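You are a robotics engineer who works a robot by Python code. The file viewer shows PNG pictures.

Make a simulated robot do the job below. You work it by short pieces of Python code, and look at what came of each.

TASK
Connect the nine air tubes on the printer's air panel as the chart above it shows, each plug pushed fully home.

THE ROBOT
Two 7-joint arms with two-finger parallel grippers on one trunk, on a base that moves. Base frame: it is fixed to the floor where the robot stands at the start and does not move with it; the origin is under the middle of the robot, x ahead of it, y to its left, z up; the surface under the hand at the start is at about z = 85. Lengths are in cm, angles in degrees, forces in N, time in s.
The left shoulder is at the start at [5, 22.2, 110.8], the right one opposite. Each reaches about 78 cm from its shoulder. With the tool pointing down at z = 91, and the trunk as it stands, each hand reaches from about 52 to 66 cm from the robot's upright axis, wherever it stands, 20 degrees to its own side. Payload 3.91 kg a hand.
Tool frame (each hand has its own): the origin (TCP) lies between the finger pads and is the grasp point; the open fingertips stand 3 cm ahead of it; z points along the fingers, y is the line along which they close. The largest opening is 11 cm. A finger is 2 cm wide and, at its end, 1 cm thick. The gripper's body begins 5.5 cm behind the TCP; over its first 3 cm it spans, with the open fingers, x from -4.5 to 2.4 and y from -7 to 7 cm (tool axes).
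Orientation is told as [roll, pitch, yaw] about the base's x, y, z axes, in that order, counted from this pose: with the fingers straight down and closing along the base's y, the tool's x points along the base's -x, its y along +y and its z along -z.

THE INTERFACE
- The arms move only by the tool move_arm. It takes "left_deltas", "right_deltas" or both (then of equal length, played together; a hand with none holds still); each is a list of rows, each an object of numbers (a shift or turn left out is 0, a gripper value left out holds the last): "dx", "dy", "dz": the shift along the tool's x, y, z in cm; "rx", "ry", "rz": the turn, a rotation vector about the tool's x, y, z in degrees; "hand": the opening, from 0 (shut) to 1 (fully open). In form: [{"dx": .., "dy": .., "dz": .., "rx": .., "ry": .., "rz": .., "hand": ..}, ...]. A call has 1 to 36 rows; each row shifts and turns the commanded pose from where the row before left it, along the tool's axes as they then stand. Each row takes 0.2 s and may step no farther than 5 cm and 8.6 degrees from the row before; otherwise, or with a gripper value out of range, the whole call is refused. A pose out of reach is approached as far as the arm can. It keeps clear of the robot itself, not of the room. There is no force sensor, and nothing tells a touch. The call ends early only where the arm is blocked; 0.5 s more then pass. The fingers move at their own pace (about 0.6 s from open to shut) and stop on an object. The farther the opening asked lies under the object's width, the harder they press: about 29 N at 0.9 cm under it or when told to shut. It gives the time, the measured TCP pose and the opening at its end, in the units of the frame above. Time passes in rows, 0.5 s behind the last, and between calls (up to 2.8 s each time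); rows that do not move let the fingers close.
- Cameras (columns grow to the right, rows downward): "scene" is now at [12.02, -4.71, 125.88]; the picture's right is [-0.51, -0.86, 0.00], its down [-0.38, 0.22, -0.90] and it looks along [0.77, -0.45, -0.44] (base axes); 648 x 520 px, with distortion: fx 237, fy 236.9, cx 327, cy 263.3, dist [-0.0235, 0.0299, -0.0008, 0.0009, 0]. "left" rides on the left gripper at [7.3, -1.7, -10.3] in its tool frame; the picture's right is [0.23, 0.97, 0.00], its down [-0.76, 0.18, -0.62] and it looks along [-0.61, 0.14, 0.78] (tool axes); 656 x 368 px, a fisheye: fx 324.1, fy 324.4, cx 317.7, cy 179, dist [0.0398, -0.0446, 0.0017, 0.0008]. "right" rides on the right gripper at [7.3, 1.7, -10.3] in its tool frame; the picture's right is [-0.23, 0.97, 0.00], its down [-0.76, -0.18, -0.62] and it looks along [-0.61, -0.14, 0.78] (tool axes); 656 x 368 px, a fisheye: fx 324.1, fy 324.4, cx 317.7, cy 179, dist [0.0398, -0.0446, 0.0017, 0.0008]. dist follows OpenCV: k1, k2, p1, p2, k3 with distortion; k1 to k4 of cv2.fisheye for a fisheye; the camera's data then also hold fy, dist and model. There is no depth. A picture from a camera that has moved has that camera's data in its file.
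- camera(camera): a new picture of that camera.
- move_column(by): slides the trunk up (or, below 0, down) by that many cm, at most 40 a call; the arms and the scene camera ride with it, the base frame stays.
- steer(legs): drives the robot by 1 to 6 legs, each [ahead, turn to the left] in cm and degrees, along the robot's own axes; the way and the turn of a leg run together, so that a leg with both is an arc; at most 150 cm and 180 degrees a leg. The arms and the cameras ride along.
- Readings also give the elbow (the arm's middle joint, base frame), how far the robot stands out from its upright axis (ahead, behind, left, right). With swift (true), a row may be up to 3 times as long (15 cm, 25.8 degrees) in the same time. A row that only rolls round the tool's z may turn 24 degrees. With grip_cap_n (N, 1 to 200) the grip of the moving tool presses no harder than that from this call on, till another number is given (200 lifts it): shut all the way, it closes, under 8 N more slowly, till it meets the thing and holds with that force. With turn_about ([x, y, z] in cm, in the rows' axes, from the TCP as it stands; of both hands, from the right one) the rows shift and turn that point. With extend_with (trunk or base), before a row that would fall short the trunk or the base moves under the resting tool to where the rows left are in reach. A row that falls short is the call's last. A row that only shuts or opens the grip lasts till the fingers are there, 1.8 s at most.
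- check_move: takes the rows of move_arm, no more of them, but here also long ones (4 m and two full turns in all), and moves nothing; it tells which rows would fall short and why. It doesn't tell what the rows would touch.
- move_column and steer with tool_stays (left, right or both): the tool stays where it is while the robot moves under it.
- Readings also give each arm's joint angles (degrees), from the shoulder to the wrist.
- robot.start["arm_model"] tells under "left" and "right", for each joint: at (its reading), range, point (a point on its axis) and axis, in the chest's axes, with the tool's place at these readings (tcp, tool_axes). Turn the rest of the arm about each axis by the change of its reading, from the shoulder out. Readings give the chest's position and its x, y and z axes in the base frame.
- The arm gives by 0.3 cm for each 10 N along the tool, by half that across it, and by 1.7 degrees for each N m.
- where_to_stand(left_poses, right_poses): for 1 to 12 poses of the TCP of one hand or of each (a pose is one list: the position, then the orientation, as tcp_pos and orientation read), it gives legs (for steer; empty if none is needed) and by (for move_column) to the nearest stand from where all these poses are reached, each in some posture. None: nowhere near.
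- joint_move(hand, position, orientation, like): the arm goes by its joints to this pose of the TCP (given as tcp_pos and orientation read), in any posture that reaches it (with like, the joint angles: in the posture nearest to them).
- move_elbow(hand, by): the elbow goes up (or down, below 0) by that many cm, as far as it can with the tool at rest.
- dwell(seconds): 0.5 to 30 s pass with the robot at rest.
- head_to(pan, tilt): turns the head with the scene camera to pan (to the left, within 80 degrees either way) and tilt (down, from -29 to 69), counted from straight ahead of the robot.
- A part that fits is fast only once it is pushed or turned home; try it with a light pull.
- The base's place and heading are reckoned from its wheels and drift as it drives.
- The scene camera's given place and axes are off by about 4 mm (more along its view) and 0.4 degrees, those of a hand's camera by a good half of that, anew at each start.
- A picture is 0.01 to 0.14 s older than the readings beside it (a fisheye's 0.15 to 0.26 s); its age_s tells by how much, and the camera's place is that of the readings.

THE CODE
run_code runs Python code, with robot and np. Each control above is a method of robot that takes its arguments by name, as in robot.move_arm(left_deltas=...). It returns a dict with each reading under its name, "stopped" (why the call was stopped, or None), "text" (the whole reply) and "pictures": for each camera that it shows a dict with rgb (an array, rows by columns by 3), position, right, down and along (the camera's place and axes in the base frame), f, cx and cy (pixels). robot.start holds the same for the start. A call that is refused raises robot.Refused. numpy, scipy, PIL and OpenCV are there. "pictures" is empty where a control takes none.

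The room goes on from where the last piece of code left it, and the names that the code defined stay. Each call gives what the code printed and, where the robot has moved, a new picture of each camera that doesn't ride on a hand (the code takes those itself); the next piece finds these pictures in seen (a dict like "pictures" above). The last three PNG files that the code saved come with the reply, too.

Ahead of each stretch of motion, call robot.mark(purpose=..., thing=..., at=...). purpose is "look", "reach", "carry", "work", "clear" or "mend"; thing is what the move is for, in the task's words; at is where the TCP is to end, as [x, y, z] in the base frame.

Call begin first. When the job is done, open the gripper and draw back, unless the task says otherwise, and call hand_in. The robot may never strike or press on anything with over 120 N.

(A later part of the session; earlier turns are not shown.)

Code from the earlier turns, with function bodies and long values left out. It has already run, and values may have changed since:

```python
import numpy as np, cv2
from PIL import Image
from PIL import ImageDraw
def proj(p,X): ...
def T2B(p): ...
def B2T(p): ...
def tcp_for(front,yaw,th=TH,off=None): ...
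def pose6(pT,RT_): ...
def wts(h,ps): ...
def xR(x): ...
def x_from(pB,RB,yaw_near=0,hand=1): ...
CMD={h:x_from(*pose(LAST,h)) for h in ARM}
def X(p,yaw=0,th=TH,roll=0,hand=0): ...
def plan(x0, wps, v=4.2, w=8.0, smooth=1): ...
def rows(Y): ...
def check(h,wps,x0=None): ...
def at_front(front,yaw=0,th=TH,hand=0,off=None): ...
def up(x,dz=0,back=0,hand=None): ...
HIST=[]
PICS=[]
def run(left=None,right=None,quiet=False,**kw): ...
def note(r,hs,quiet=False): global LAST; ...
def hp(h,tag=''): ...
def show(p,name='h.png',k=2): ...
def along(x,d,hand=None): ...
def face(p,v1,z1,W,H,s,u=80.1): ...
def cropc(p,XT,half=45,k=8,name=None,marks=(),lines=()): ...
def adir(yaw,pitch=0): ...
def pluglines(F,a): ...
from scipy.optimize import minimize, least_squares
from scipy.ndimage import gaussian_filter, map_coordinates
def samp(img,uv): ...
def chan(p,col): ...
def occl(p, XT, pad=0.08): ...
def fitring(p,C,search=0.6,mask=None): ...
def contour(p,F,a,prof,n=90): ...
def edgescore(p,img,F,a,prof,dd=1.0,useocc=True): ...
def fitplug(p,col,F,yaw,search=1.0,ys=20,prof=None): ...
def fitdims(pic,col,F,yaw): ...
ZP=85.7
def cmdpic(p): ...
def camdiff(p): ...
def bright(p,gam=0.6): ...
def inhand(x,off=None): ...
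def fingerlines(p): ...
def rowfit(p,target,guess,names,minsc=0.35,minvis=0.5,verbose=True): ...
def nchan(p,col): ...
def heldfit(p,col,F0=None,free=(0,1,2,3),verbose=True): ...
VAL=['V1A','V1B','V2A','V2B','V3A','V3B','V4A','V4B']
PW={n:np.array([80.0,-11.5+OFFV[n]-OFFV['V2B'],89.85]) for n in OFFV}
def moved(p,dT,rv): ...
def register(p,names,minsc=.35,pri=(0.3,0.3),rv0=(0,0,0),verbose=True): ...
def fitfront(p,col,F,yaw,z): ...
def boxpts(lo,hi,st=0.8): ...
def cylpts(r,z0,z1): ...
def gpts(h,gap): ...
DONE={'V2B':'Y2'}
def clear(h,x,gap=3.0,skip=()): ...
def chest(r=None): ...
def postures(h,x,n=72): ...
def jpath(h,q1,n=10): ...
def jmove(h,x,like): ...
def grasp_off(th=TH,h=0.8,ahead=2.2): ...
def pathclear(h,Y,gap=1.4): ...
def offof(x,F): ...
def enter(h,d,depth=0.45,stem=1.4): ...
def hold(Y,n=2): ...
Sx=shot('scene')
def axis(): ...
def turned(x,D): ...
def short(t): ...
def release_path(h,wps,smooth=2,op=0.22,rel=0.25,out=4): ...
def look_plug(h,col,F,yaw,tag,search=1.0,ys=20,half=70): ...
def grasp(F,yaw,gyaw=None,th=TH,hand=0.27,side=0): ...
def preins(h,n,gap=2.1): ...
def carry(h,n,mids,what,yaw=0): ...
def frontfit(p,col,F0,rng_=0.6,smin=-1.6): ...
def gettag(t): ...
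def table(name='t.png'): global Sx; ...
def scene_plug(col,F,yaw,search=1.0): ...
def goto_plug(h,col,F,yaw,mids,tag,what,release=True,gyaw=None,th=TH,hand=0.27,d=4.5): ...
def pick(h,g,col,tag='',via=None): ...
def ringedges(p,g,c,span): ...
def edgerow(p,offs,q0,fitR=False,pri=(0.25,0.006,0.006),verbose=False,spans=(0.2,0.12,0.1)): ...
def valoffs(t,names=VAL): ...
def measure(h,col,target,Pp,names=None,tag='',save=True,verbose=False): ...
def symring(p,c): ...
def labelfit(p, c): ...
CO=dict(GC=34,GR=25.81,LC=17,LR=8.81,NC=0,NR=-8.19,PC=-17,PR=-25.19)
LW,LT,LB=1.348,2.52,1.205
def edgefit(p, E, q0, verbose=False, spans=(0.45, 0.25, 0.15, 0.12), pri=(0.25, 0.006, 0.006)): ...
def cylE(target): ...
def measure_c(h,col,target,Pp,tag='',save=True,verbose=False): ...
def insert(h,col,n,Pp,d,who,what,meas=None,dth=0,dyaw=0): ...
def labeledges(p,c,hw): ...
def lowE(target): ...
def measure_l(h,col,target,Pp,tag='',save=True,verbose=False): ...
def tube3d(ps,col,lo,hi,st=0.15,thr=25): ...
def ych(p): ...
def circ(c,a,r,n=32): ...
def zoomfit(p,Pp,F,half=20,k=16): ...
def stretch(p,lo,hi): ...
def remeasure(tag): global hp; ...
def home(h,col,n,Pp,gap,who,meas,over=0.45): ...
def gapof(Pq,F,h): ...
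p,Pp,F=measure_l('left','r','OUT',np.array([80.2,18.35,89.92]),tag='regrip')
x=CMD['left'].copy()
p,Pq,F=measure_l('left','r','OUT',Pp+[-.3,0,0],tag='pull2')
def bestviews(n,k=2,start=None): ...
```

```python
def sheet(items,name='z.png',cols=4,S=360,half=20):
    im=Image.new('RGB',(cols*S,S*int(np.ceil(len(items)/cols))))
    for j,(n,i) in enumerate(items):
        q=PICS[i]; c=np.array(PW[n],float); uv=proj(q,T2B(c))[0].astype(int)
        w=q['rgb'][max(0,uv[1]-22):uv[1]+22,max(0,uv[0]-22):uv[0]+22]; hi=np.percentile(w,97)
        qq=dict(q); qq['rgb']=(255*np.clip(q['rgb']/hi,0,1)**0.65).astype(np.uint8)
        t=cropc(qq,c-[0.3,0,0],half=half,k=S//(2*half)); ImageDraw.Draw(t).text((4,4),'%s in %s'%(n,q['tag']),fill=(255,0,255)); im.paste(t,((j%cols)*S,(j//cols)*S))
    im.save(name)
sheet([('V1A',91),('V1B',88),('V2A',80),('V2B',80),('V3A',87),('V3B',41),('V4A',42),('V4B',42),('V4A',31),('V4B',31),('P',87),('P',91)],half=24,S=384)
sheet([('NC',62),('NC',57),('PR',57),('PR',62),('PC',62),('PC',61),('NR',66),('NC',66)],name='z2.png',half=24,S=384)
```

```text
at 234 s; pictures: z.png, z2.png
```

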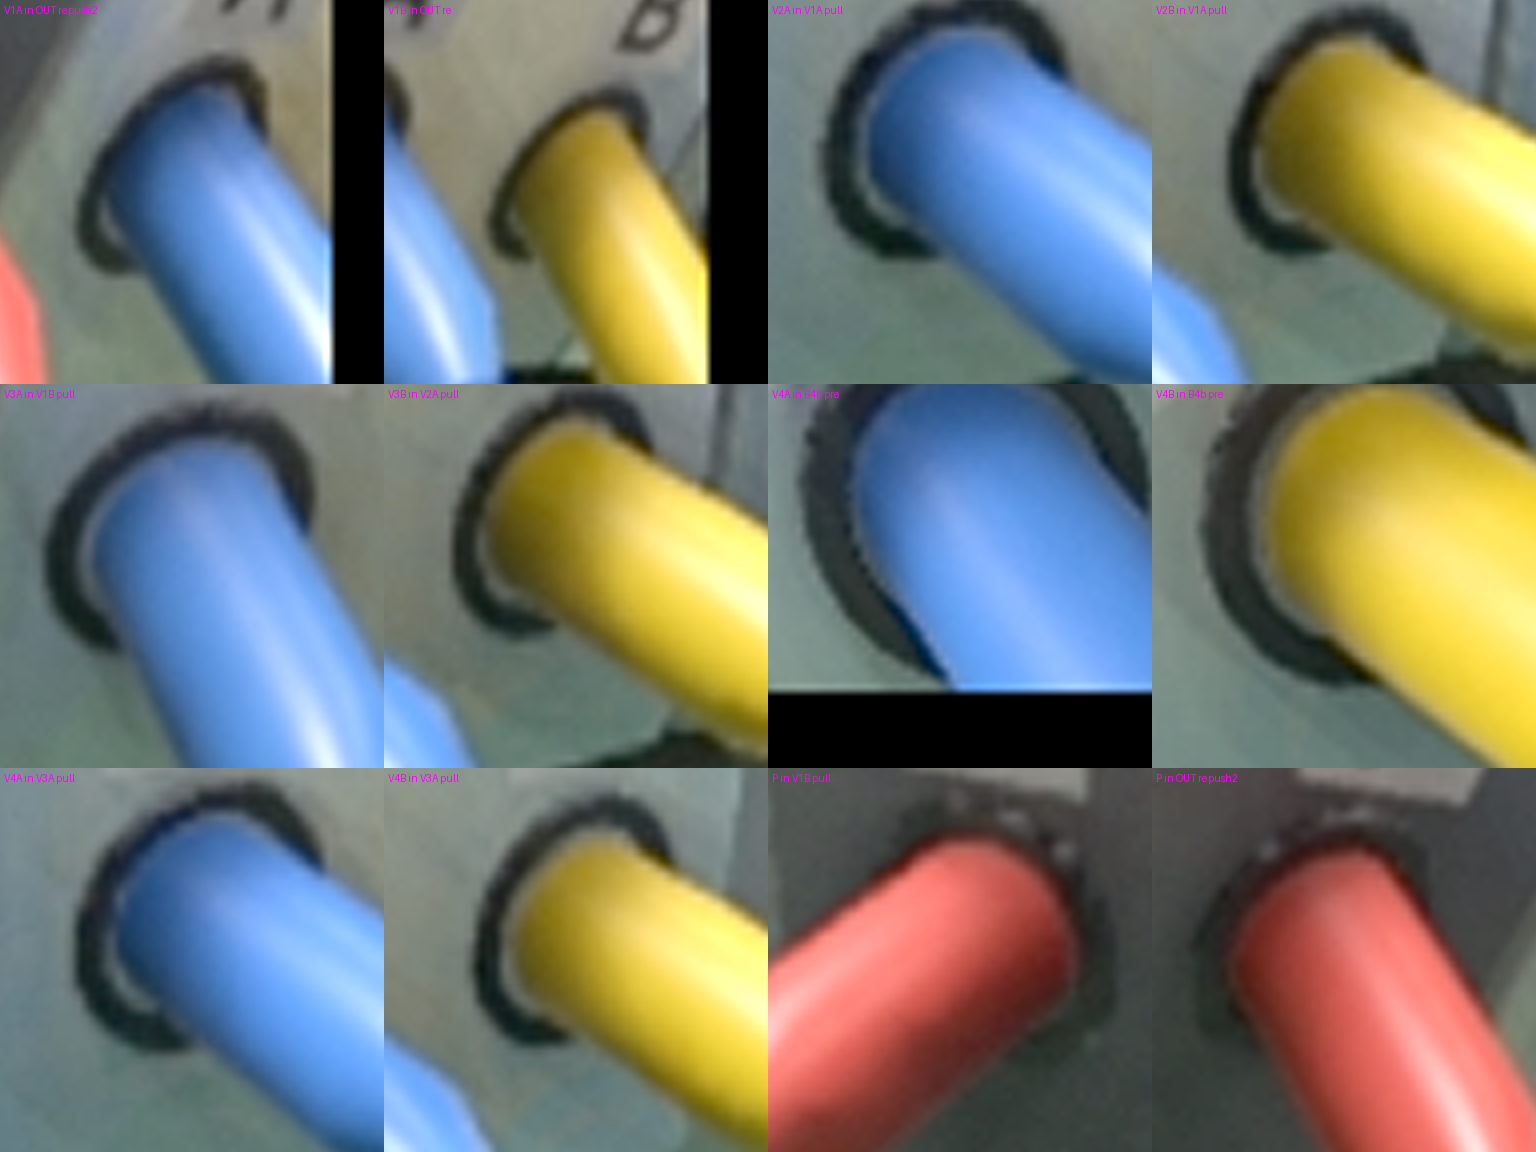

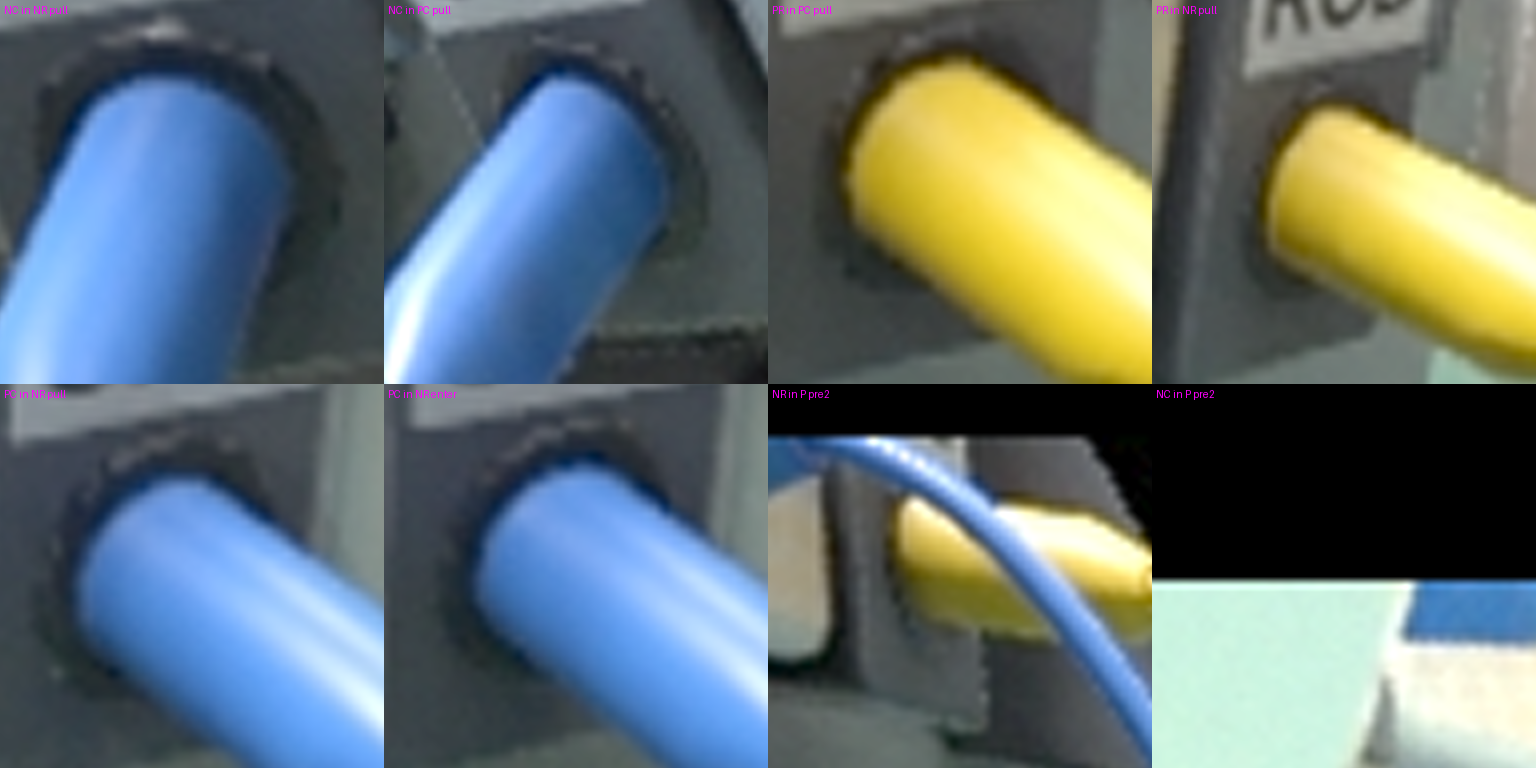

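```python
def seatgap(n,q,col=None,Ro=1.0,dbg=False):
    col=col or {'Y':'y','B':'b','R':'r'}[DONE[n][0]]; c=np.array(PW[n],float); a=adir(0)
    pos=B2T(np.array(q['position'])); d=(c-pos); d2=d[1:]/np.linalg.norm(d[1:]); t0=np.arctan2(d2[1],d2[0])
    gray=gaussian_filter(q['rgb'].astype(float).mean(2),0.5); ch=gaussian_filter(chan(q,col),0.5)
    def pts(c,r,ts,g=0): return c+np.stack([0*ts-g,r*np.cos(ts),r*np.sin(ts)],1)
    def edge(img,c,r,ts,g,span,sgn):
        rr=np.arange(-span,span+1e-6,0.01); V=np.stack([samp(img,proj(q,T2B(pts(c,r+e,ts,g)))) for e in rr],1)
        G=sgn*np.gradient(gaussian_filter(V,(0.8,3)),axis=1); k=G.argmax(1); return rr[k],G.max(1)
    # plug silhouette (front arc and flanks) -> image position of the front centre
    F=c.copy(); ts=t0+np.radians(np.arange(-75,76,5))
    best=max(((samp(ch,proj(q,T2B(pts(c+[0,dv,dz],0.55,ts))))-samp(ch,proj(q,T2B(pts(c+[0,dv,dz],0.85,ts))))).mean(),dv,dz) for dv in np.arange(-1,1.01,.1) for dz in np.arange(-.8,.81,.1))
    F=c+[0,best[1],best[2]]
    for span in (0.25,0.15,0.12):
        e,w=edge(ch,F,0.7,ts,0,span,-1); A=np.stack([np.cos(ts),np.sin(ts)],1); s=least_squares(lambda x:(A@x-e)/0.02,[0,0],loss='soft_l1').x; F=F+[0,*s]
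    tanv=np.linalg.norm(d[1:])/d[0]
    C=F+np.r_[0,d2*0.05*tanv]; ts=t0+np.radians(np.arange(-100,101,5))
    for span in (0.25,0.14,0.1):
        e,w=edge(gray,C,Ro,ts,0,span,1); A=np.stack([np.cos(ts),np.sin(ts)],1); r=least_squares(lambda x:(A@x-e)/0.02*w/w.mean(),[0,0],loss='soft_l1'); C=C+[0,*r.x]
    sh=(F-C)[1:]; return -(sh@d2)/tanv, sh@np.array([-d2[1],d2[0]]), tanv, float(np.median(np.abs(A@r.x-e)))
for n in VAL+['P']+[k for k in DONE if k in CO]:
    o=[]
    for s,i,t in bestviews(n,12):
        if s<9: continue
        g,l,tv,res=seatgap(n,PICS[i])
        if abs(l)<0.12 and res<0.05: o.append(round(g,2))
    print(n,'median %.2f'%np.median(o) if o else '',[float(x) for x in o])
print('OUT before',[np.round(seatgap('OUT',gettag(t)),2) for t in ('Y3a pre','V1B pre','V1B enter','OUT re')])
```

```text
V1A median 0.31 [0.31]
V1B  []
V2A median 0.26 [0.26]
V2B median -0.44 [-0.44]
V3A median 0.53 [0.59, 0.47]
V3B median 0.05 [0.31, -0.15, 0.05]
V4A median 0.07 [-0.48, 0.31, 0.07, 0.46, -0.12]
V4B  []
P  []
NC median 0.14 [0.13, 0.15]
PR median -0.11 [-0.13, -0.09]
PC median 0.53 [0.53]
NR  []
OUT before [array([0.02, 0.17, 1.76, 0.05]), array([ 0.06, -0.16,  1.57,  0.06]), array([-0.05, -0.17,  1.72,  0.06]), array([-0.38,  0.1 ,  0.71,  0.06])]
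at 234 s; pictures: none, as the robot has not moved
```

```python
def seatgap(n,q,col=None,Ro=1.0,dbg=False):
    col=col or {'Y':'y','B':'b','R':'r'}[DONE[n][0]]; c=np.array(PW[n],float); a=adir(0)
    pos=B2T(np.array(q['position'])); d=(c-pos); d2=-d[1:]/np.linalg.norm(d[1:]); t0=np.arctan2(d2[1],d2[0])
    gray=gaussian_filter(q['rgb'].astype(float).mean(2),0.5); ch=gaussian_filter(chan(q,col),0.5)
    def pts(c,r,ts,g=0): return c+np.stack([0*ts-g,r*np.cos(ts),r*np.sin(ts)],1)
    def edge(img,c,r,ts,g,span,sgn):
        rr=np.arange(-span,span+1e-6,0.01); V=np.stack([samp(img,proj(q,T2B(pts(c,r+e,ts,g)))) for e in rr],1)
        G=sgn*np.gradient(gaussian_filter(V,(0.8,3)),axis=1); k=G.argmax(1); return rr[k],G.max(1)
    ts=t0+np.radians(np.arange(-80,81,5))
    best=max(((samp(ch,proj(q,T2B(pts(c+[0,dv,dz],0.55,ts))))-samp(ch,proj(q,T2B(pts(c+[0,dv,dz],0.85,ts))))).mean(),dv,dz) for dv in np.arange(-1,1.01,.1) for dz in np.arange(-.8,.81,.1))
    F=c+[0,best[1],best[2]]
    for span in (0.25,0.15,0.12):
        e,w=edge(ch,F,0.7,ts,0,span,-1); A=np.stack([np.cos(ts),np.sin(ts)],1); s=least_squares(lambda x:(A@x-e)/0.02,[0,0],loss='soft_l1').x; F=F+[0,*s]
    tanv=np.linalg.norm(d[1:])/d[0]
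    C=F+np.r_[0,d2*0.08*tanv]; ts=t0+np.radians(np.arange(-100,101,5))
    for span in (0.25,0.14,0.1):
        e,w=edge(gray,C,Ro,ts,0,span,1); A=np.stack([np.cos(ts),np.sin(ts)],1); r=least_squares(lambda x:(A@x-e)/0.02*w/w.mean(),[0,0],loss='soft_l1'); C=C+[0,*r.x]
    sh=(F-C)[1:]
    if dbg: return F,C
    return -(sh@d2)/tanv, sh@np.array([-d2[1],d2[0]]), tanv, float(np.median(np.abs(A@r.x-e)))
for n in VAL+['P']+[k for k in DONE if k in CO]:
    o=[]
    for s,i,t in bestviews(n,12):
        if s<9: continue
        g,l,tv,res=seatgap(n,PICS[i])
        if abs(l)<0.12 and res<0.05: o.append(round(g,2))
    print(n,'median %.2f'%np.median(o) if o else '',[float(x) for x in o])
print('OUT before',[np.round(seatgap('OUT',gettag(t)),2) for t in ('Y3a pre','V1B pre','V1B enter','OUT re')])
```

```text
V1A median 0.51 [0.51]
V1B median 0.06 [0.06]
V2A median 0.05 [0.68, 0.33, 0.05, 0.05, 0.05, 0.05, 0.07, 0.04, 0.03, 0.02]
V2B median 0.05 [0.07, 0.05, 0.04, 0.06, 0.04, 0.05, 0.04, 0.05, 0.07, 0.04]
V3A median 0.09 [0.09, 0.1, 0.08, 0.09, 0.07, 0.1, 0.07, 0.08, 0.09]
V3B median 0.05 [0.06, 0.06, 0.09, 0.03, -0.01, 0.09, 0.08, -0.0, 0.05, 0.03, -0.0]
V4A median 0.08 [0.08, 0.7, 0.02, 0.14, 0.46, 0.04, 0.01, 0.09]
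V4B median 0.16 [0.2, 0.16, 0.17, 0.16, 0.17, 0.16, 0.09, 0.14, 0.16, 0.16, 0.12, 0.22]
P median 0.26 [0.23, 0.24, 0.27, 0.24, 0.28, 0.24, 0.38, 0.26, 0.45]
NC median 0.21 [0.04, 0.28, 0.31, 0.21, 0.01]
PR median 0.17 [0.13, 0.21]
PC  []
NR  []
OUT before [array([0.27, 0.1 , 1.76, 0.02]), array([0.22, 0.22, 1.57, 0.04]), array([0.15, 0.27, 1.72, 0.03]), array([0.22, 0.  , 0.71, 0.02])]
at 234 s; pictures: none, as the robot has not moved
```

```python
def labgap(n,q,col=None):
    F,C=seatgap(n,q,col,dbg=True); hw={'P':.855,'OUT':1.35}.get(n,LW)
    off=[];nr=[]
    for s in np.linspace(-hw+.15,hw-.15,14): off+=[[0,s,LT],[0,s,LB]]; nr+=[[0,0,1],[0,0,-1]]
    for z in np.linspace(LB+.15,LT-.15,12): off+=[[0,hw,z],[0,-hw,z]]; nr+=[[0,1,0],[0,-1,0]]
    off=np.array(off,float); nr=np.array(nr,float); g=gaussian_filter(q['rgb'].astype(float).mean(2),0.5); C=F.copy(); qc=cmdpic(q); qc2=dict(q); qc2['hand']=q['hand']
    for span in (0.45,0.2,0.12):
        t=np.arange(-span,span+.001,.01); X_=C+off
        V=samp(g,proj(q,T2B((X_[:,None]+nr[:,None]*t[None,:,None]).reshape(-1,3)))).reshape(len(X_),-1)
        G=-np.gradient(gaussian_filter(V,(0,3)),axis=1); k=G.argmax(1); e=t[k]; uv=proj(q,T2B(X_))
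        ok=~occl(qc,X_,.25)&(k>0)&(k<len(t)-1)&(uv[:,0]>3)&(uv[:,0]<652)&(uv[:,1]>3)&(uv[:,1]<364); w=ok*np.clip(G.max(1)/np.median(G.max(1)),0,1)
        r=least_squares(lambda x:np.r_[(nr[:,1:]@x[:2]+x[2]-e)*w/0.02,x[2]/0.02],[0,0,0],loss='soft_l1'); C=C+[0,*r.x[:2]]
    d=C-B2T(np.array(q['position'])); tv=d[1:]/d[0]; sh=(F-C)[1:]
    return sh@tv/(tv@tv), sh[0]/tv[0], sh[1]/tv[1], tv[0], tv[1], (ok&(nr[:,1]>0)).sum(), (ok&(nr[:,1]<0)).sum(), (ok&(nr[:,2]!=0)).sum()
print('OUT before'); 
for t in ('Y3a pre','V1B pre','V1B enter','V1B pull','OUT re'): print('  ',t,np.round(labgap('OUT',gettag(t)),2))
for n in ['P']+[k for k in DONE if k in CO]:
    print(n)
    for s,i,t in bestviews(n,14 if n=='P' else 6): print('  ',t,np.round(labgap(n,PICS[i]),2))
```

```text
OUT before
   Y3a pre [ 0.   -0.   -0.   -1.64 -0.73  0.    0.    0.  ]
   V1B pre [ 0.34  0.36  0.15  1.46 -0.53 12.   12.   28.  ]
   V1B enter [-0.01 -0.03  0.16  1.66 -0.59  9.   11.   28.  ]
   V1B pull [ 0.28  0.29  0.18  1.72 -0.61 12.   12.   28.  ]
   OUT re [ 0.27  0.43  0.27  0.11 -0.71 12.    0.   21.  ]
P
   OUT repush2 [ 0.08  0.11  0.   -0.92 -0.63 12.   12.   28.  ]
   OUT repush [ 0.08  0.11  0.   -0.92 -0.63 12.   12.   28.  ]
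   OUT pull2 [ 0.07  0.09  0.02 -0.91 -0.6  12.   12.   28.  ]
   OUT regrip [ 0.07  0.11 -0.01 -0.89 -0.6  12.   12.   28.  ]
   V1B pull [ 0.04  0.07 -0.01  0.7  -0.6  12.   12.   28.  ]
   V1B enter [ 0.03  0.05  0.01  0.65 -0.58 12.   12.   28.  ]
   OUT pull [ 0.08  0.1  -0.02 -0.82 -0.44 12.   12.   28.  ]
   OUT re [ 0.06  0.1  -0.   -0.81 -0.71 12.   12.   28.  ]
   V1A pull [ 0.02  0.1   0.01  0.17 -0.58 12.    0.   23.  ]
   OUT enter [ 0.08  0.12 -0.05 -0.78 -0.43 12.   12.   28.  ]
   V1B pre [ 0.05  0.1  -0.02  0.59 -0.53 12.    0.   14.  ]
   V1A enter [ 0.01  0.15  0.    0.16 -0.56 12.    0.   21.  ]
   OUT pre [ 0.07  0.1  -0.03 -0.72 -0.4  12.   12.   28.  ]
   V1A pre [ 0.05  0.19  0.03  0.15 -0.51 12.    0.    9.  ]
NC
   NR pull [ 0.09  0.13  0.06  0.46 -0.59 12.   12.   28.  ]
   PC pull [ 0.08  0.11  0.    1.07 -0.58 12.   12.   28.  ]
   PC enter [ 0.09  0.12  0.03  1.01 -0.56 12.   12.   28.  ]
   NR enter [ 0.09  0.15  0.05  0.44 -0.57 12.   12.   28.  ]
   PC pre [ 0.08  0.11 -0.01  0.92 -0.51 12.   12.   28.  ]
   NR pre [ 0.08  0.17  0.03  0.39 -0.52 12.   12.   28.  ]
PR
   PC pull [-0.01  0.03 -0.08 -0.71 -0.58 12.   12.   28.  ]
   NR pull [ 0.01  0.02 -0.08 -1.36 -0.59 12.   10.   28.  ]
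   PC enter [-0.02  0.02 -0.09 -0.67 -0.56 12.   12.   28.  ]
   NR enter [ 0.01  0.04 -0.13 -1.29 -0.57 12.   10.   28.  ]
   NR pre [-0.01  0.01 -0.14 -1.18 -0.52 12.   11.   28.  ]
   PC pre [-0.04  0.01 -0.11 -0.63 -0.51  0.   12.   21.  ]
PC
   NR pull [ 0.08  0.09  0.05 -0.76 -0.59 12.   12.   28.  ]
   NR enter [ 0.08  0.09  0.05 -0.73 -0.57 12.   12.   28.  ]
   NR pre [ 0.08  0.1   0.05 -0.66 -0.52 12.   12.   28.  ]
NR
   P pre2 [ 0.07  0.05  1.28 -1.77  0.21  0.    3.   10.  ]
   P pre [ 0.05  0.03  1.34 -1.77  0.21  0.    3.   10.  ]
at 234 s; pictures: none, as the robot has not moved
```

```python
table()
FY,yY=scene_plug('y',[74.6,21.4],35)
def rch(p):
    a=p['rgb'].astype(float); return gaussian_filter(np.clip(a[...,0]-np.maximum(a[...,1],a[...,2]),0,None),0.6)
ps=[gettag('OUT re'),gettag('V1B pre'),gettag('V1B pull'),gettag('Y3a2 pre')]
Sb=dict(Sx); Sb['position']=np.array(Sx['position'])+T2B([-0.45,0.0,0]); ps.append(Sb)
st=0.1; g_=np.stack(np.meshgrid(np.arange(66,77.5,st),np.arange(8,20,st),np.arange(85,91.5,st),indexing='ij'),-1); G=g_.reshape(-1,3)
sc=[]
for q in ps:
    uv=proj(q,T2B(G)); s=samp(rch(q),uv); s=np.clip(s/np.percentile(s,99.3),0,1); H_,W_=q['rgb'].shape[:2]
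    out=(uv[:,0]<1)|(uv[:,0]>W_-2)|(uv[:,1]<1)|(uv[:,1]>H_-2); s[out]=0.4; sc.append(s.reshape(g_.shape[:3]))
m=gaussian_filter(sum(sc),1.5); RED=[]
for i in range(g_.shape[0]-1,0,-7):
    M=m[i].copy(); M[g_[i,:,:,1]<11.5]=0; j,k=np.unravel_index(M.argmax(),M.shape); print(g_[i,j,k].round(1),round(M[j,k],2)); RED.append(g_[i,j,k])
cropc(Sx,FY,half=40,k=12,name='c.png',lines=pluglines(FY,adir(yY)))
```

```text
scene [73.99 21.16 85.85] 45.2 6.8
[77.4 18.3 89.9] 4.3
[76.7 18.  90.1] 4.0
[76.  18.1 90. ] 2.28
[75.3 18.  89.9] 1.98
[74.6 17.8 89.8] 1.97
[73.9 17.4 89.6] 1.96
[73.2 16.8 89.3] 2.1
[72.5 15.9 89. ] 2.59
[71.8 14.9 88.8] 3.23
[71.1 14.1 88.6] 3.45
[70.4 13.4 88.6] 2.71
[69.7 12.7 88.5] 3.05
[69.  12.1 88.3] 2.89
[68.3 17.6 90.2] 2.22
[67.6 11.6 90.2] 2.14
[66.9 16.6 91.4] 1.91
[66.2 16.  91.4] 1.57
at 234 s; pictures: t.png, c.png
```

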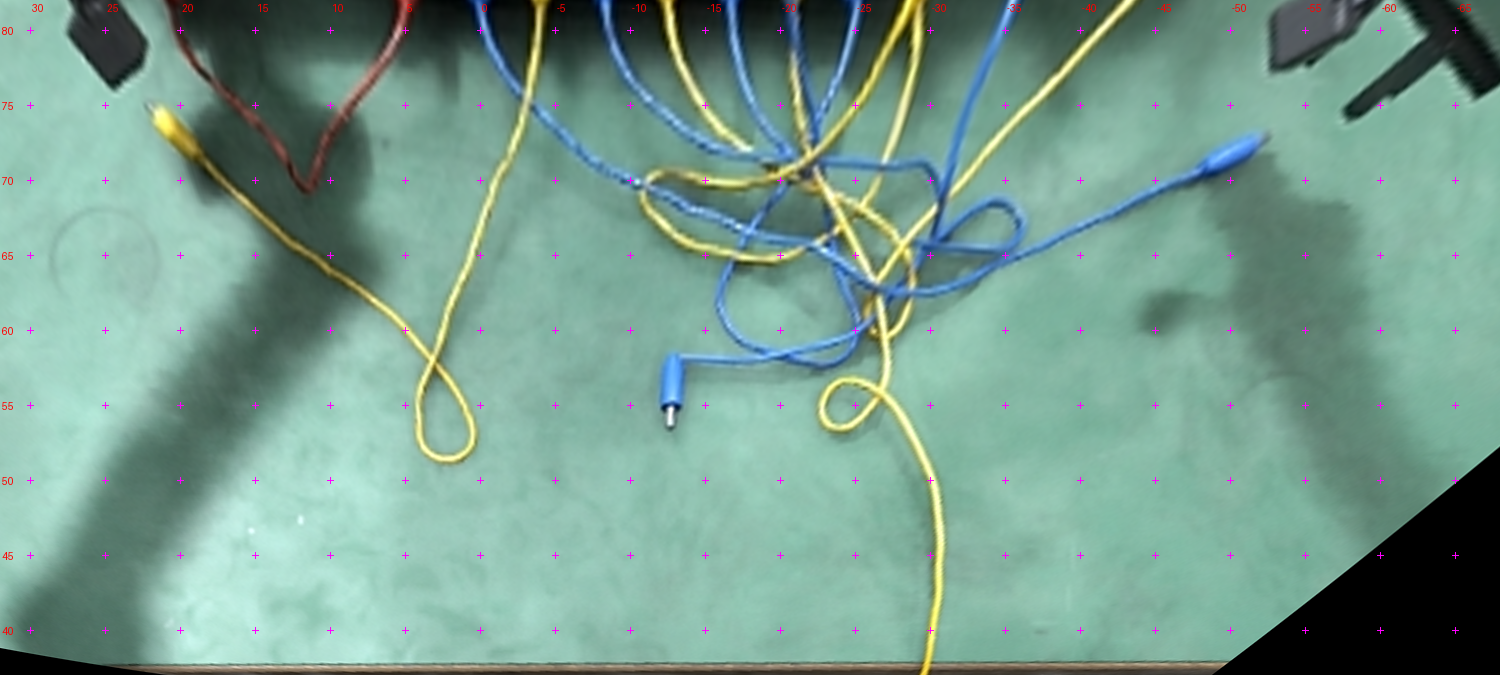

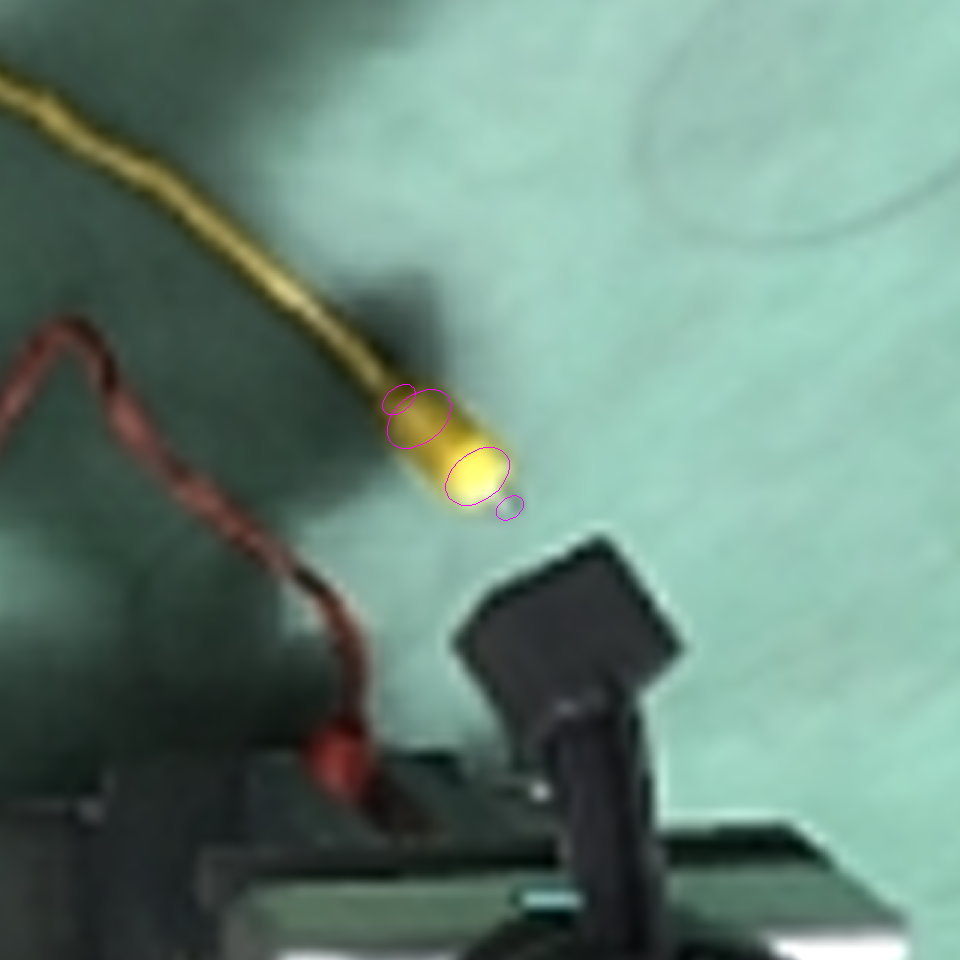

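```python
RED=np.array(RED[2:13]+[[67.5,11.3,88.0]]); tt=np.linspace(0,len(RED)-1,120); REDp=np.stack([np.interp(tt,np.arange(len(RED)),RED[:,i]) for i in range(3)],1)
FY=np.array([73.55,21.2,ZP]); yY=43
from scipy.spatial import cKDTree
def tubeclear(h,x,P,gap):
    Q=x[:3]+gpts(h,gap)@xR(x).T; d,i=cKDTree(Q).query(P); L=(P-x[:3])@xR(x); j=d.argmin(); return round(float(d[j]),2),L[j].round(1)
for th in (27,33,38):
    for gy in (43,33,23,13):
        g=grasp(FY,yY,gy,th,0.25); print(th,gy,tubeclear('left',g,REDp,2.75),tubeclear('left',along(g,-3),REDp,2.75),clear('left',g,2.75)[:2])
g=grasp(FY,yY,33,27,0.25); print(short(check('left',[up(g,8,4),g])))
```

```text
27 43 (0.05, array([-0.5, -3. , -1.3])) (0.66, array([-0.9, -3. ,  1.8])) [(2.62, 'OUT'), (3.88, 'reg')]
27 33 (0.32, array([-0.5, -3.2, -1.1])) (0.77, array([-1.1, -3.1,  2. ])) [(2.98, 'OUT'), (4.62, 'reg')]
27 23 (0.36, array([-1.1, -3.3, -0.8])) (0.97, array([-1.2, -3.3,  2.2])) [(3.41, 'OUT'), (5.46, 'reg')]
27 13 (0.66, array([-1.4, -3.5, -0.6])) (1.16, array([-1.6, -3.3,  2.4])) [(3.89, 'OUT'), (6.13, 'reg')]
33 43 (0.09, array([-0.4, -3. , -1.3])) (0.63, array([-1. , -3. ,  1.9])) [(2.77, 'OUT'), (4.65, 'reg')]
33 33 (0.28, array([-1.1, -3.2, -0.9])) (0.82, array([-1.1, -3.2,  2.1])) [(3.17, 'OUT'), (5.51, 'reg')]
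33 23 (0.48, array([-1.2, -3.4, -0.7])) (1.05, array([-1.4, -3.3,  2.3])) [(3.63, 'OUT'), (5.78, 'reg')]
33 13 (0.86, array([-1.5, -3.6, -0.4])) (1.33, array([-1.8, -3.4,  2.6])) [(4.07, 'OUT'), (6.1, 'reg')]
38 43 (0.08, array([-0.5, -3. , -1.3])) (0.61, array([-0.9, -3. ,  1.9])) [(2.91, 'OUT'), (5.3, 'reg')]
38 33 (0.29, array([-1.1, -3.2, -0.9])) (0.89, array([-1.1, -3.2,  2.1])) [(3.34, 'OUT'), (5.52, 'reg')]
38 23 (0.62, array([-1.3, -3.5, -0.6])) (1.15, array([-1.5, -3.4,  2.5])) [(3.8, 'OUT'), (5.78, 'reg')]
38 13 (0.98, array([-1.7, -3.7, -0.3])) (1.48, array([-1.9, -3.5,  2.8])) [(4.1, 'OUT'), (6.1, 'reg')]
7 rows: every row is in reach
at 234 s; pictures: scene
```

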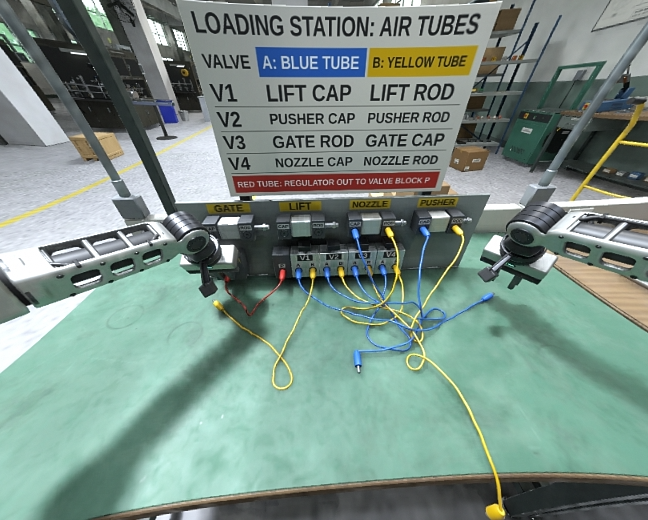

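```python
DONE['OUT']='R'
mids=[X([71.5,18.6,97],15,27,0,0.25)]
g=grasp(FY,yY,30,27,0.25); Yt=plan(along(CMD['left'],-4),mids+[along(g,-7),along(g,-5),g]); print(min(tubeclear('left',x,REDp,2.75)[0] for x in Yt[:-2]))
res=goto_plug('left','y',FY,yY,mids,'Y3b','yellow tube plug for LIFT ROD',gyaw=30,hand=0.25,d=5); print(res); table()
```

```text
1.64
12 (2.36, 'OUT', 0) 8 rows: every row is in reach
left t=237.5 cmd [69.5  18.42 92.52 30.   27.    0.    0.25] err [ 0.09 -0.06  0.2  -0.04  0.1  -0.18] gap 2.75 q [79.4, 40.9, -91.3, 98.8, 53.5, -81.9, 89.7] chest z 117.86
plug [73.63 21.38 85.7 ] 44.0 7.4 camdiff (array([ 0.08, -0.07, -0.07]), array([-0.17, -0.04, -0.08]))
(array([73.62771724, 21.38421789, 85.7       ]), np.float64(44.04024642459271))
at 238 s; pictures: scene, h.png, c.png, t.png
```

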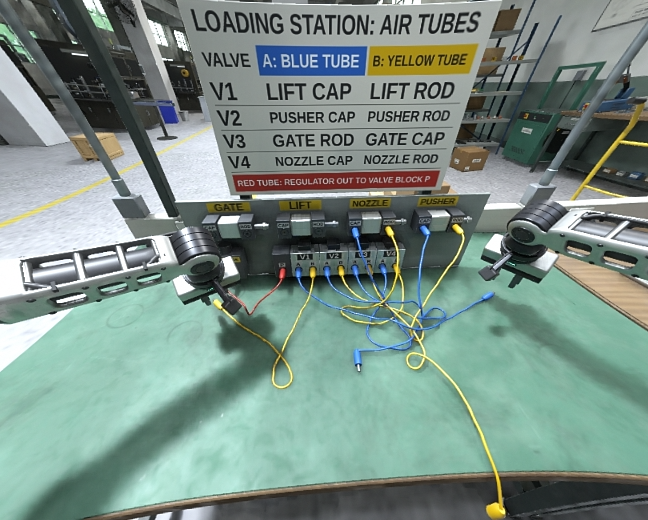

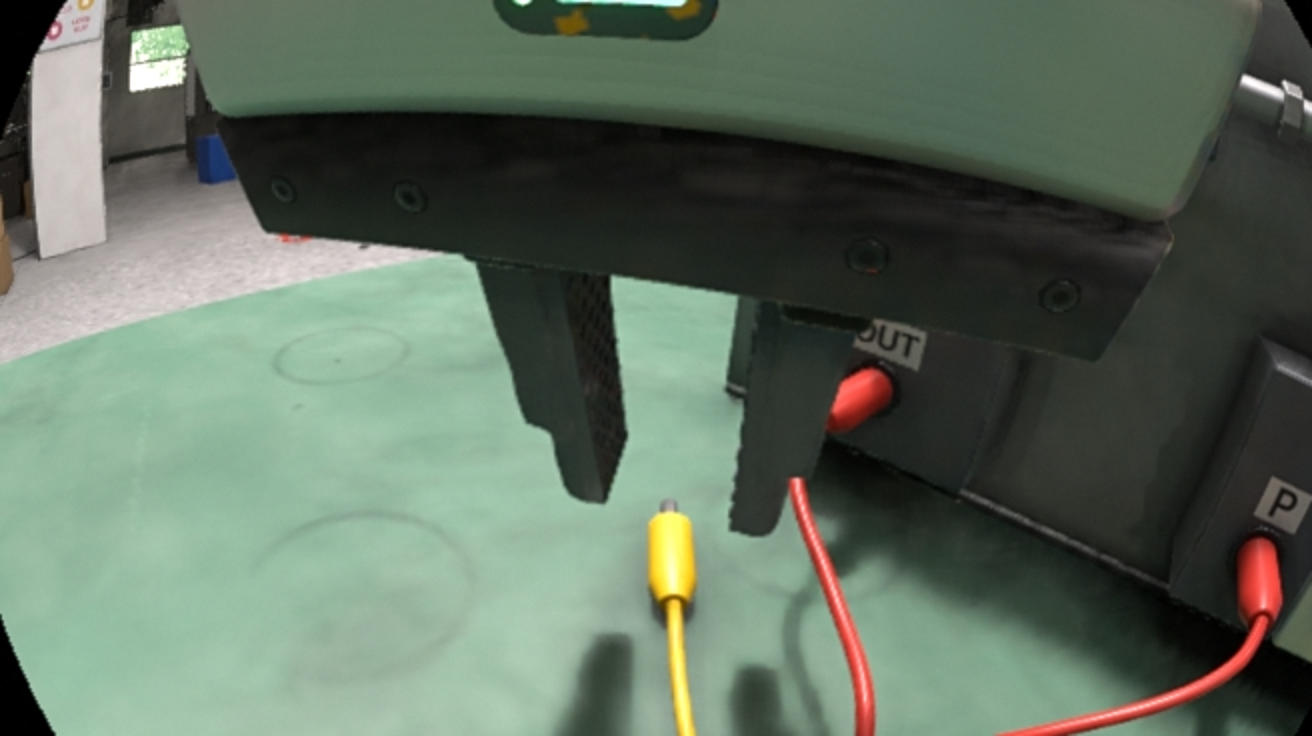

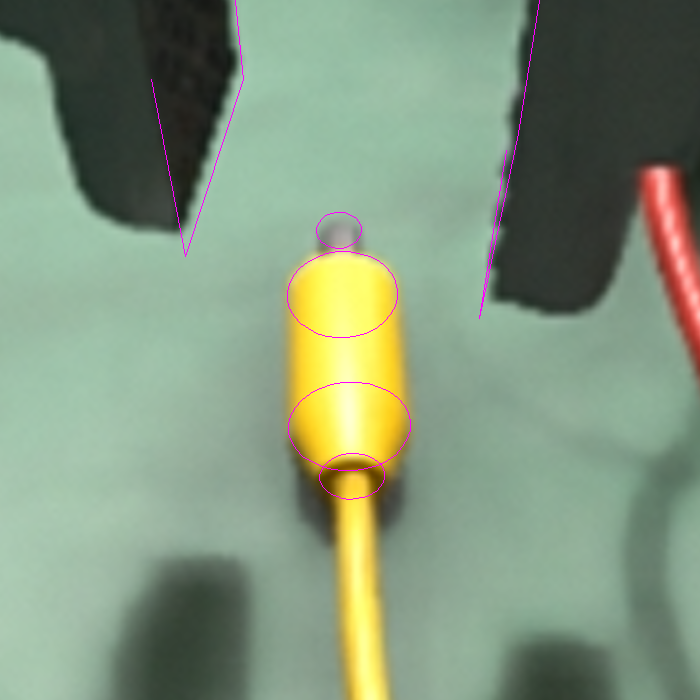

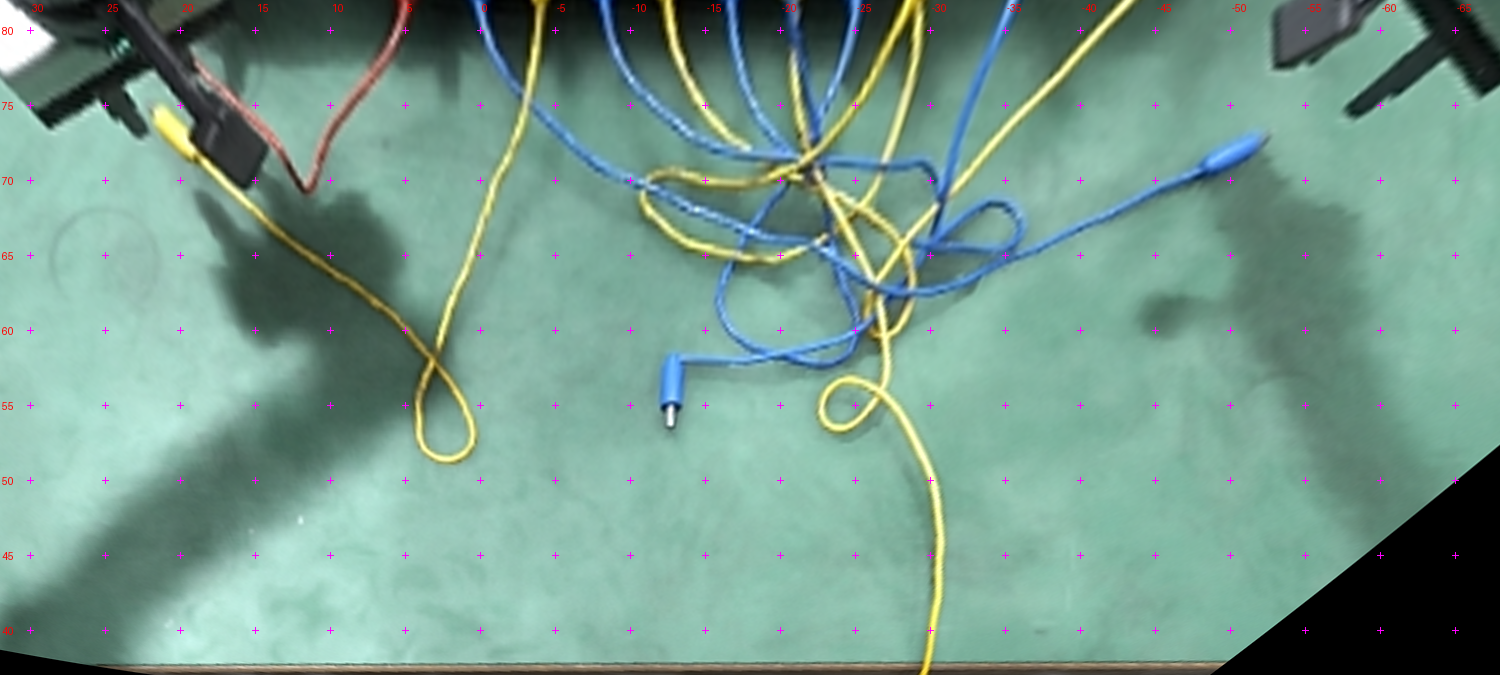

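```python
print('OUT now',np.round(labgap('OUT',gettag('Y3b pre')),2))
FY,yY=res
g=grasp(FY+0.1*adir(yY),yY,33,27,0.25,side=0.1)
ok=pick('left',g,'y','Y3b')
if ok:
    x=CMD['left'].copy()
    mids=[(along(x,-5)+[0,0.5,0,0,0,0,0],2.5),X([65.5,12,101],22,27,0,0),X([66,-2,106],3,27,0,0)]
    ok=carry('left','LR',mids,'yellow tube plug to LIFT ROD')
    if ok: p,Pp,F=measure_c('left','y','LR',PW['LR'],tag='pre',verbose=True); show(p); zoomfit(p,Pp,F); 
```

```text
OUT now [ 0.    0.   -0.    0.36 -0.44  0.    0.    0.  ]
left t=239.1 cmd [71.61 19.83 88.07 33.   27.    0.    0.  ] err [-0.01 -0.08  0.02  0.25 -0.2   0.  ] gap 1.27 q [74.8, 37.9, -92.1, 89.1, 50.4, -76.7, 89.3] chest z 117.86
camdiff [-0.01 -0.04 -0.01] [-0.09  0.13  0.05]
OFF [-1.42  0.04  3.49] along 0.18 ok True
16 (2.59, 'cylL', 15) 13 rows: every row is in reach
left t=242.6 cmd [ 75.2   -5.88 104.32   0.    27.     0.     0.  ] err [0.17 0.12 0.2  0.04 0.2  0.18] gap 1.27 q [89.6, 3.1, -83.2, 68.2, 63.0, -83.5, 62.6] chest z 118.46
{np.str_('GC'): 29, np.str_('GR'): 32, np.str_('LC'): 32, np.str_('LR'): 6, np.str_('NC'): 36, np.str_('NR'): 35, np.str_('PC'): 0, np.str_('PR'): 0} med 0.37 yaw -0.23 slope -0.40
pre camdiff [ 0.04  0.02 -0.07] [0.07 0.03 0.09] port [ 80.14  -5.81 101.63] port-plug [ 2.14   0.006 -0.22 ] off [-1.38  0.06  3.47] res 0.11
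at 243 s; pictures: scene, c.png, h.png, z.png
```

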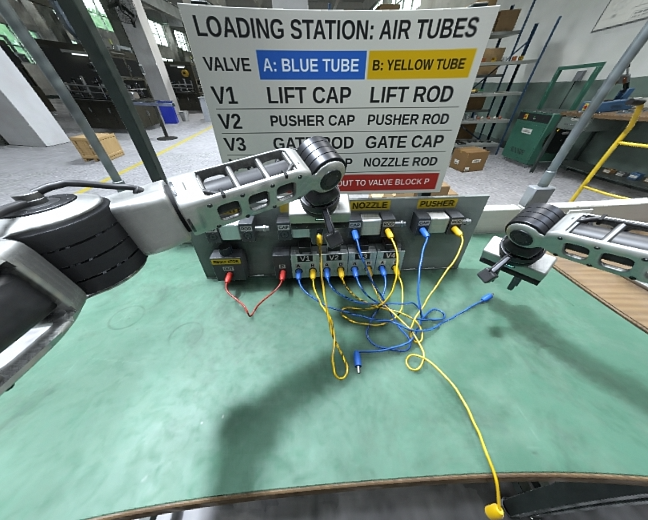

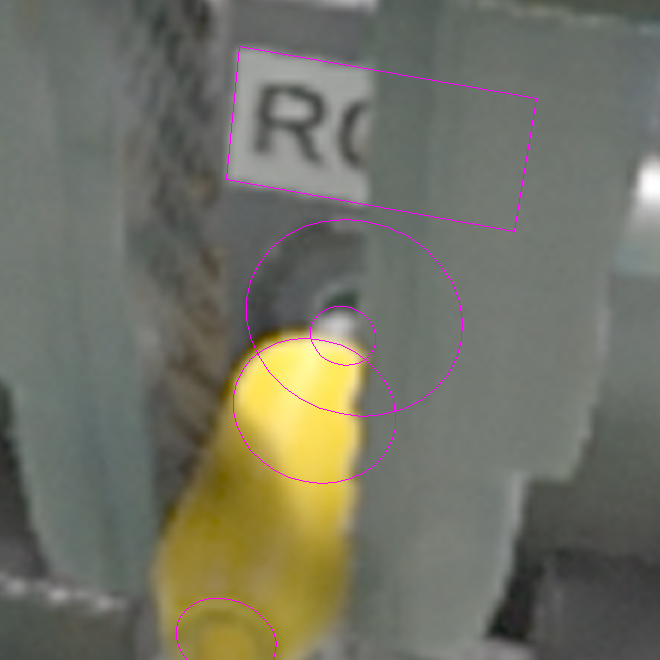

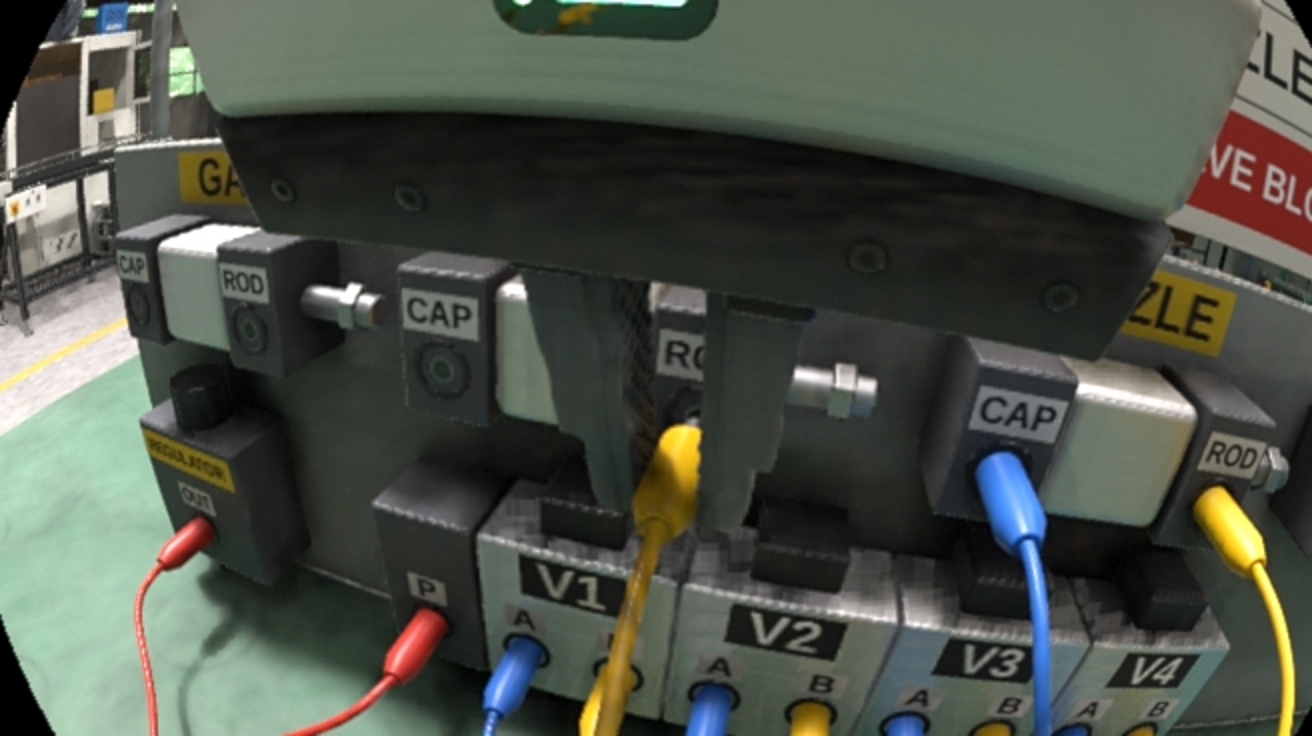

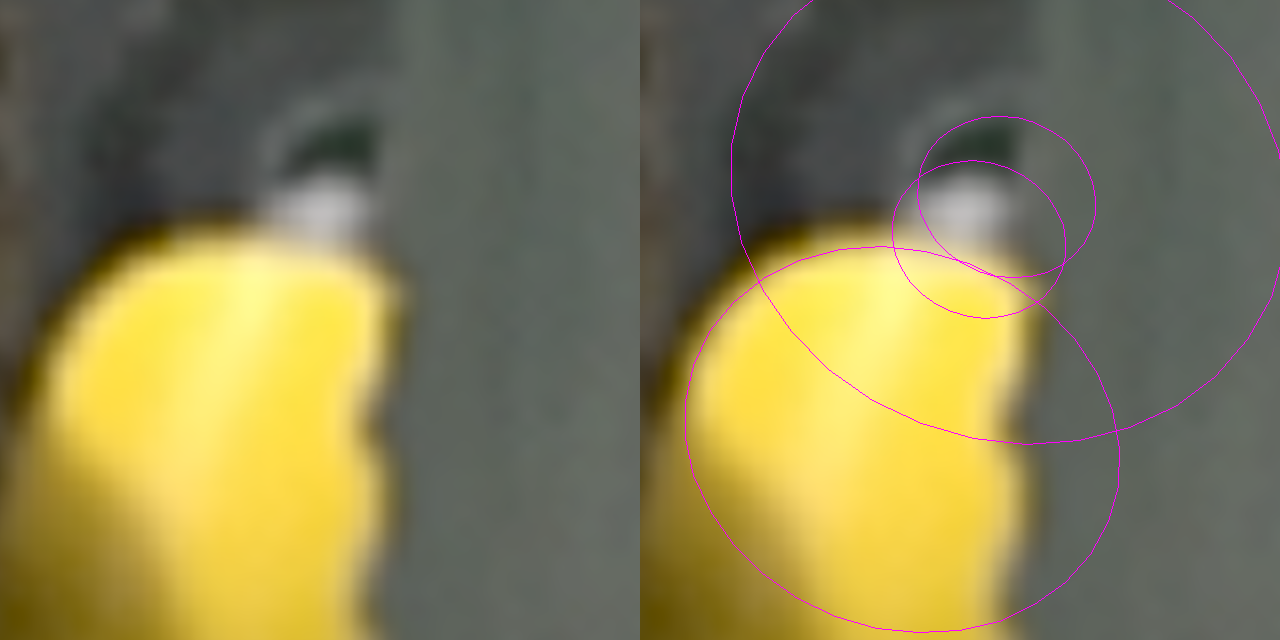

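```python
ok,Pq,F=insert('left','y','LR',Pp,(Pp-F)+[0,0,0.05],'Y3','push yellow plug into LIFT ROD',meas=measure_c); table()
print(ok); show(PICS[-1])
for n in ('NC','NR'):
    for q in PICS[-3:]: print(n,q['tag'],np.round(labgap(n,q),2))
```

```text
left t=244.2 cmd [ 76.54  -5.87 104.15   0.    27.     0.     0.  ] err [-0.05 -0.02  0.08  0.24 -0.1   0.18] gap 1.27 q [89.5, 1.4, -83.1, 63.7, 63.0, -82.4, 60.2] chest z 118.46
enter camdiff [-0.12 -0.06 -0.1 ] [0.21 0.06 0.27] port [ 80.3   -5.81 101.67] port-plug [ 0.961  0.002 -0.011] off [-1.38  0.06  3.47] res 0.10
left t=245.2 cmd [ 77.95  -5.87 104.15   0.    27.     0.     0.  ] err [-0.38  0.03  0.1   0.37 -0.6   0.45] gap 1.27 q [89.6, -0.9, -82.7, 57.9, 63.7, -81.8, 56.8] chest z 118.42
left t=246.0 cmd [ 77.09  -5.87 104.15   0.    27.     0.     0.  ] err [0.43 0.07 0.03 0.33 0.3  0.36] gap 1.27 q [90.2, 0.4, -83.5, 60.6, 63.6, -81.4, 58.6] chest z 118.08
pull camdiff [ 0.4  -0.04 -0.06] [ 0.21 -0.27  0.26] port [ 79.84  -5.8  101.68] port-plug [-0.055  0.011 -0.   ] off [-1.38  0.06  3.47] res 0.00
push err -0.38 pull err 0.43 gap -0.06 HOME
True
NC LR pre [ 0.07  0.12  0.04 -0.44 -0.54 12.   12.   28.  ]
NC LR enter [ 0.06  0.1   0.03 -0.47 -0.57 12.   12.   28.  ]
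NC LR pull [ 0.06  0.11  0.03 -0.5  -0.6  12.   12.   28.  ]
NR LR pre [ 0.02  0.06 -0.12 -0.95 -0.54 12.   12.   28.  ]
NR LR enter [ 0.03  0.07 -0.13 -1.02 -0.57 12.   12.   28.  ]
NR LR pull [ 0.04  0.08 -0.07 -1.1  -0.6  12.   12.   28.  ]
at 247 s; pictures: scene, c.png, t.png, h.png
```

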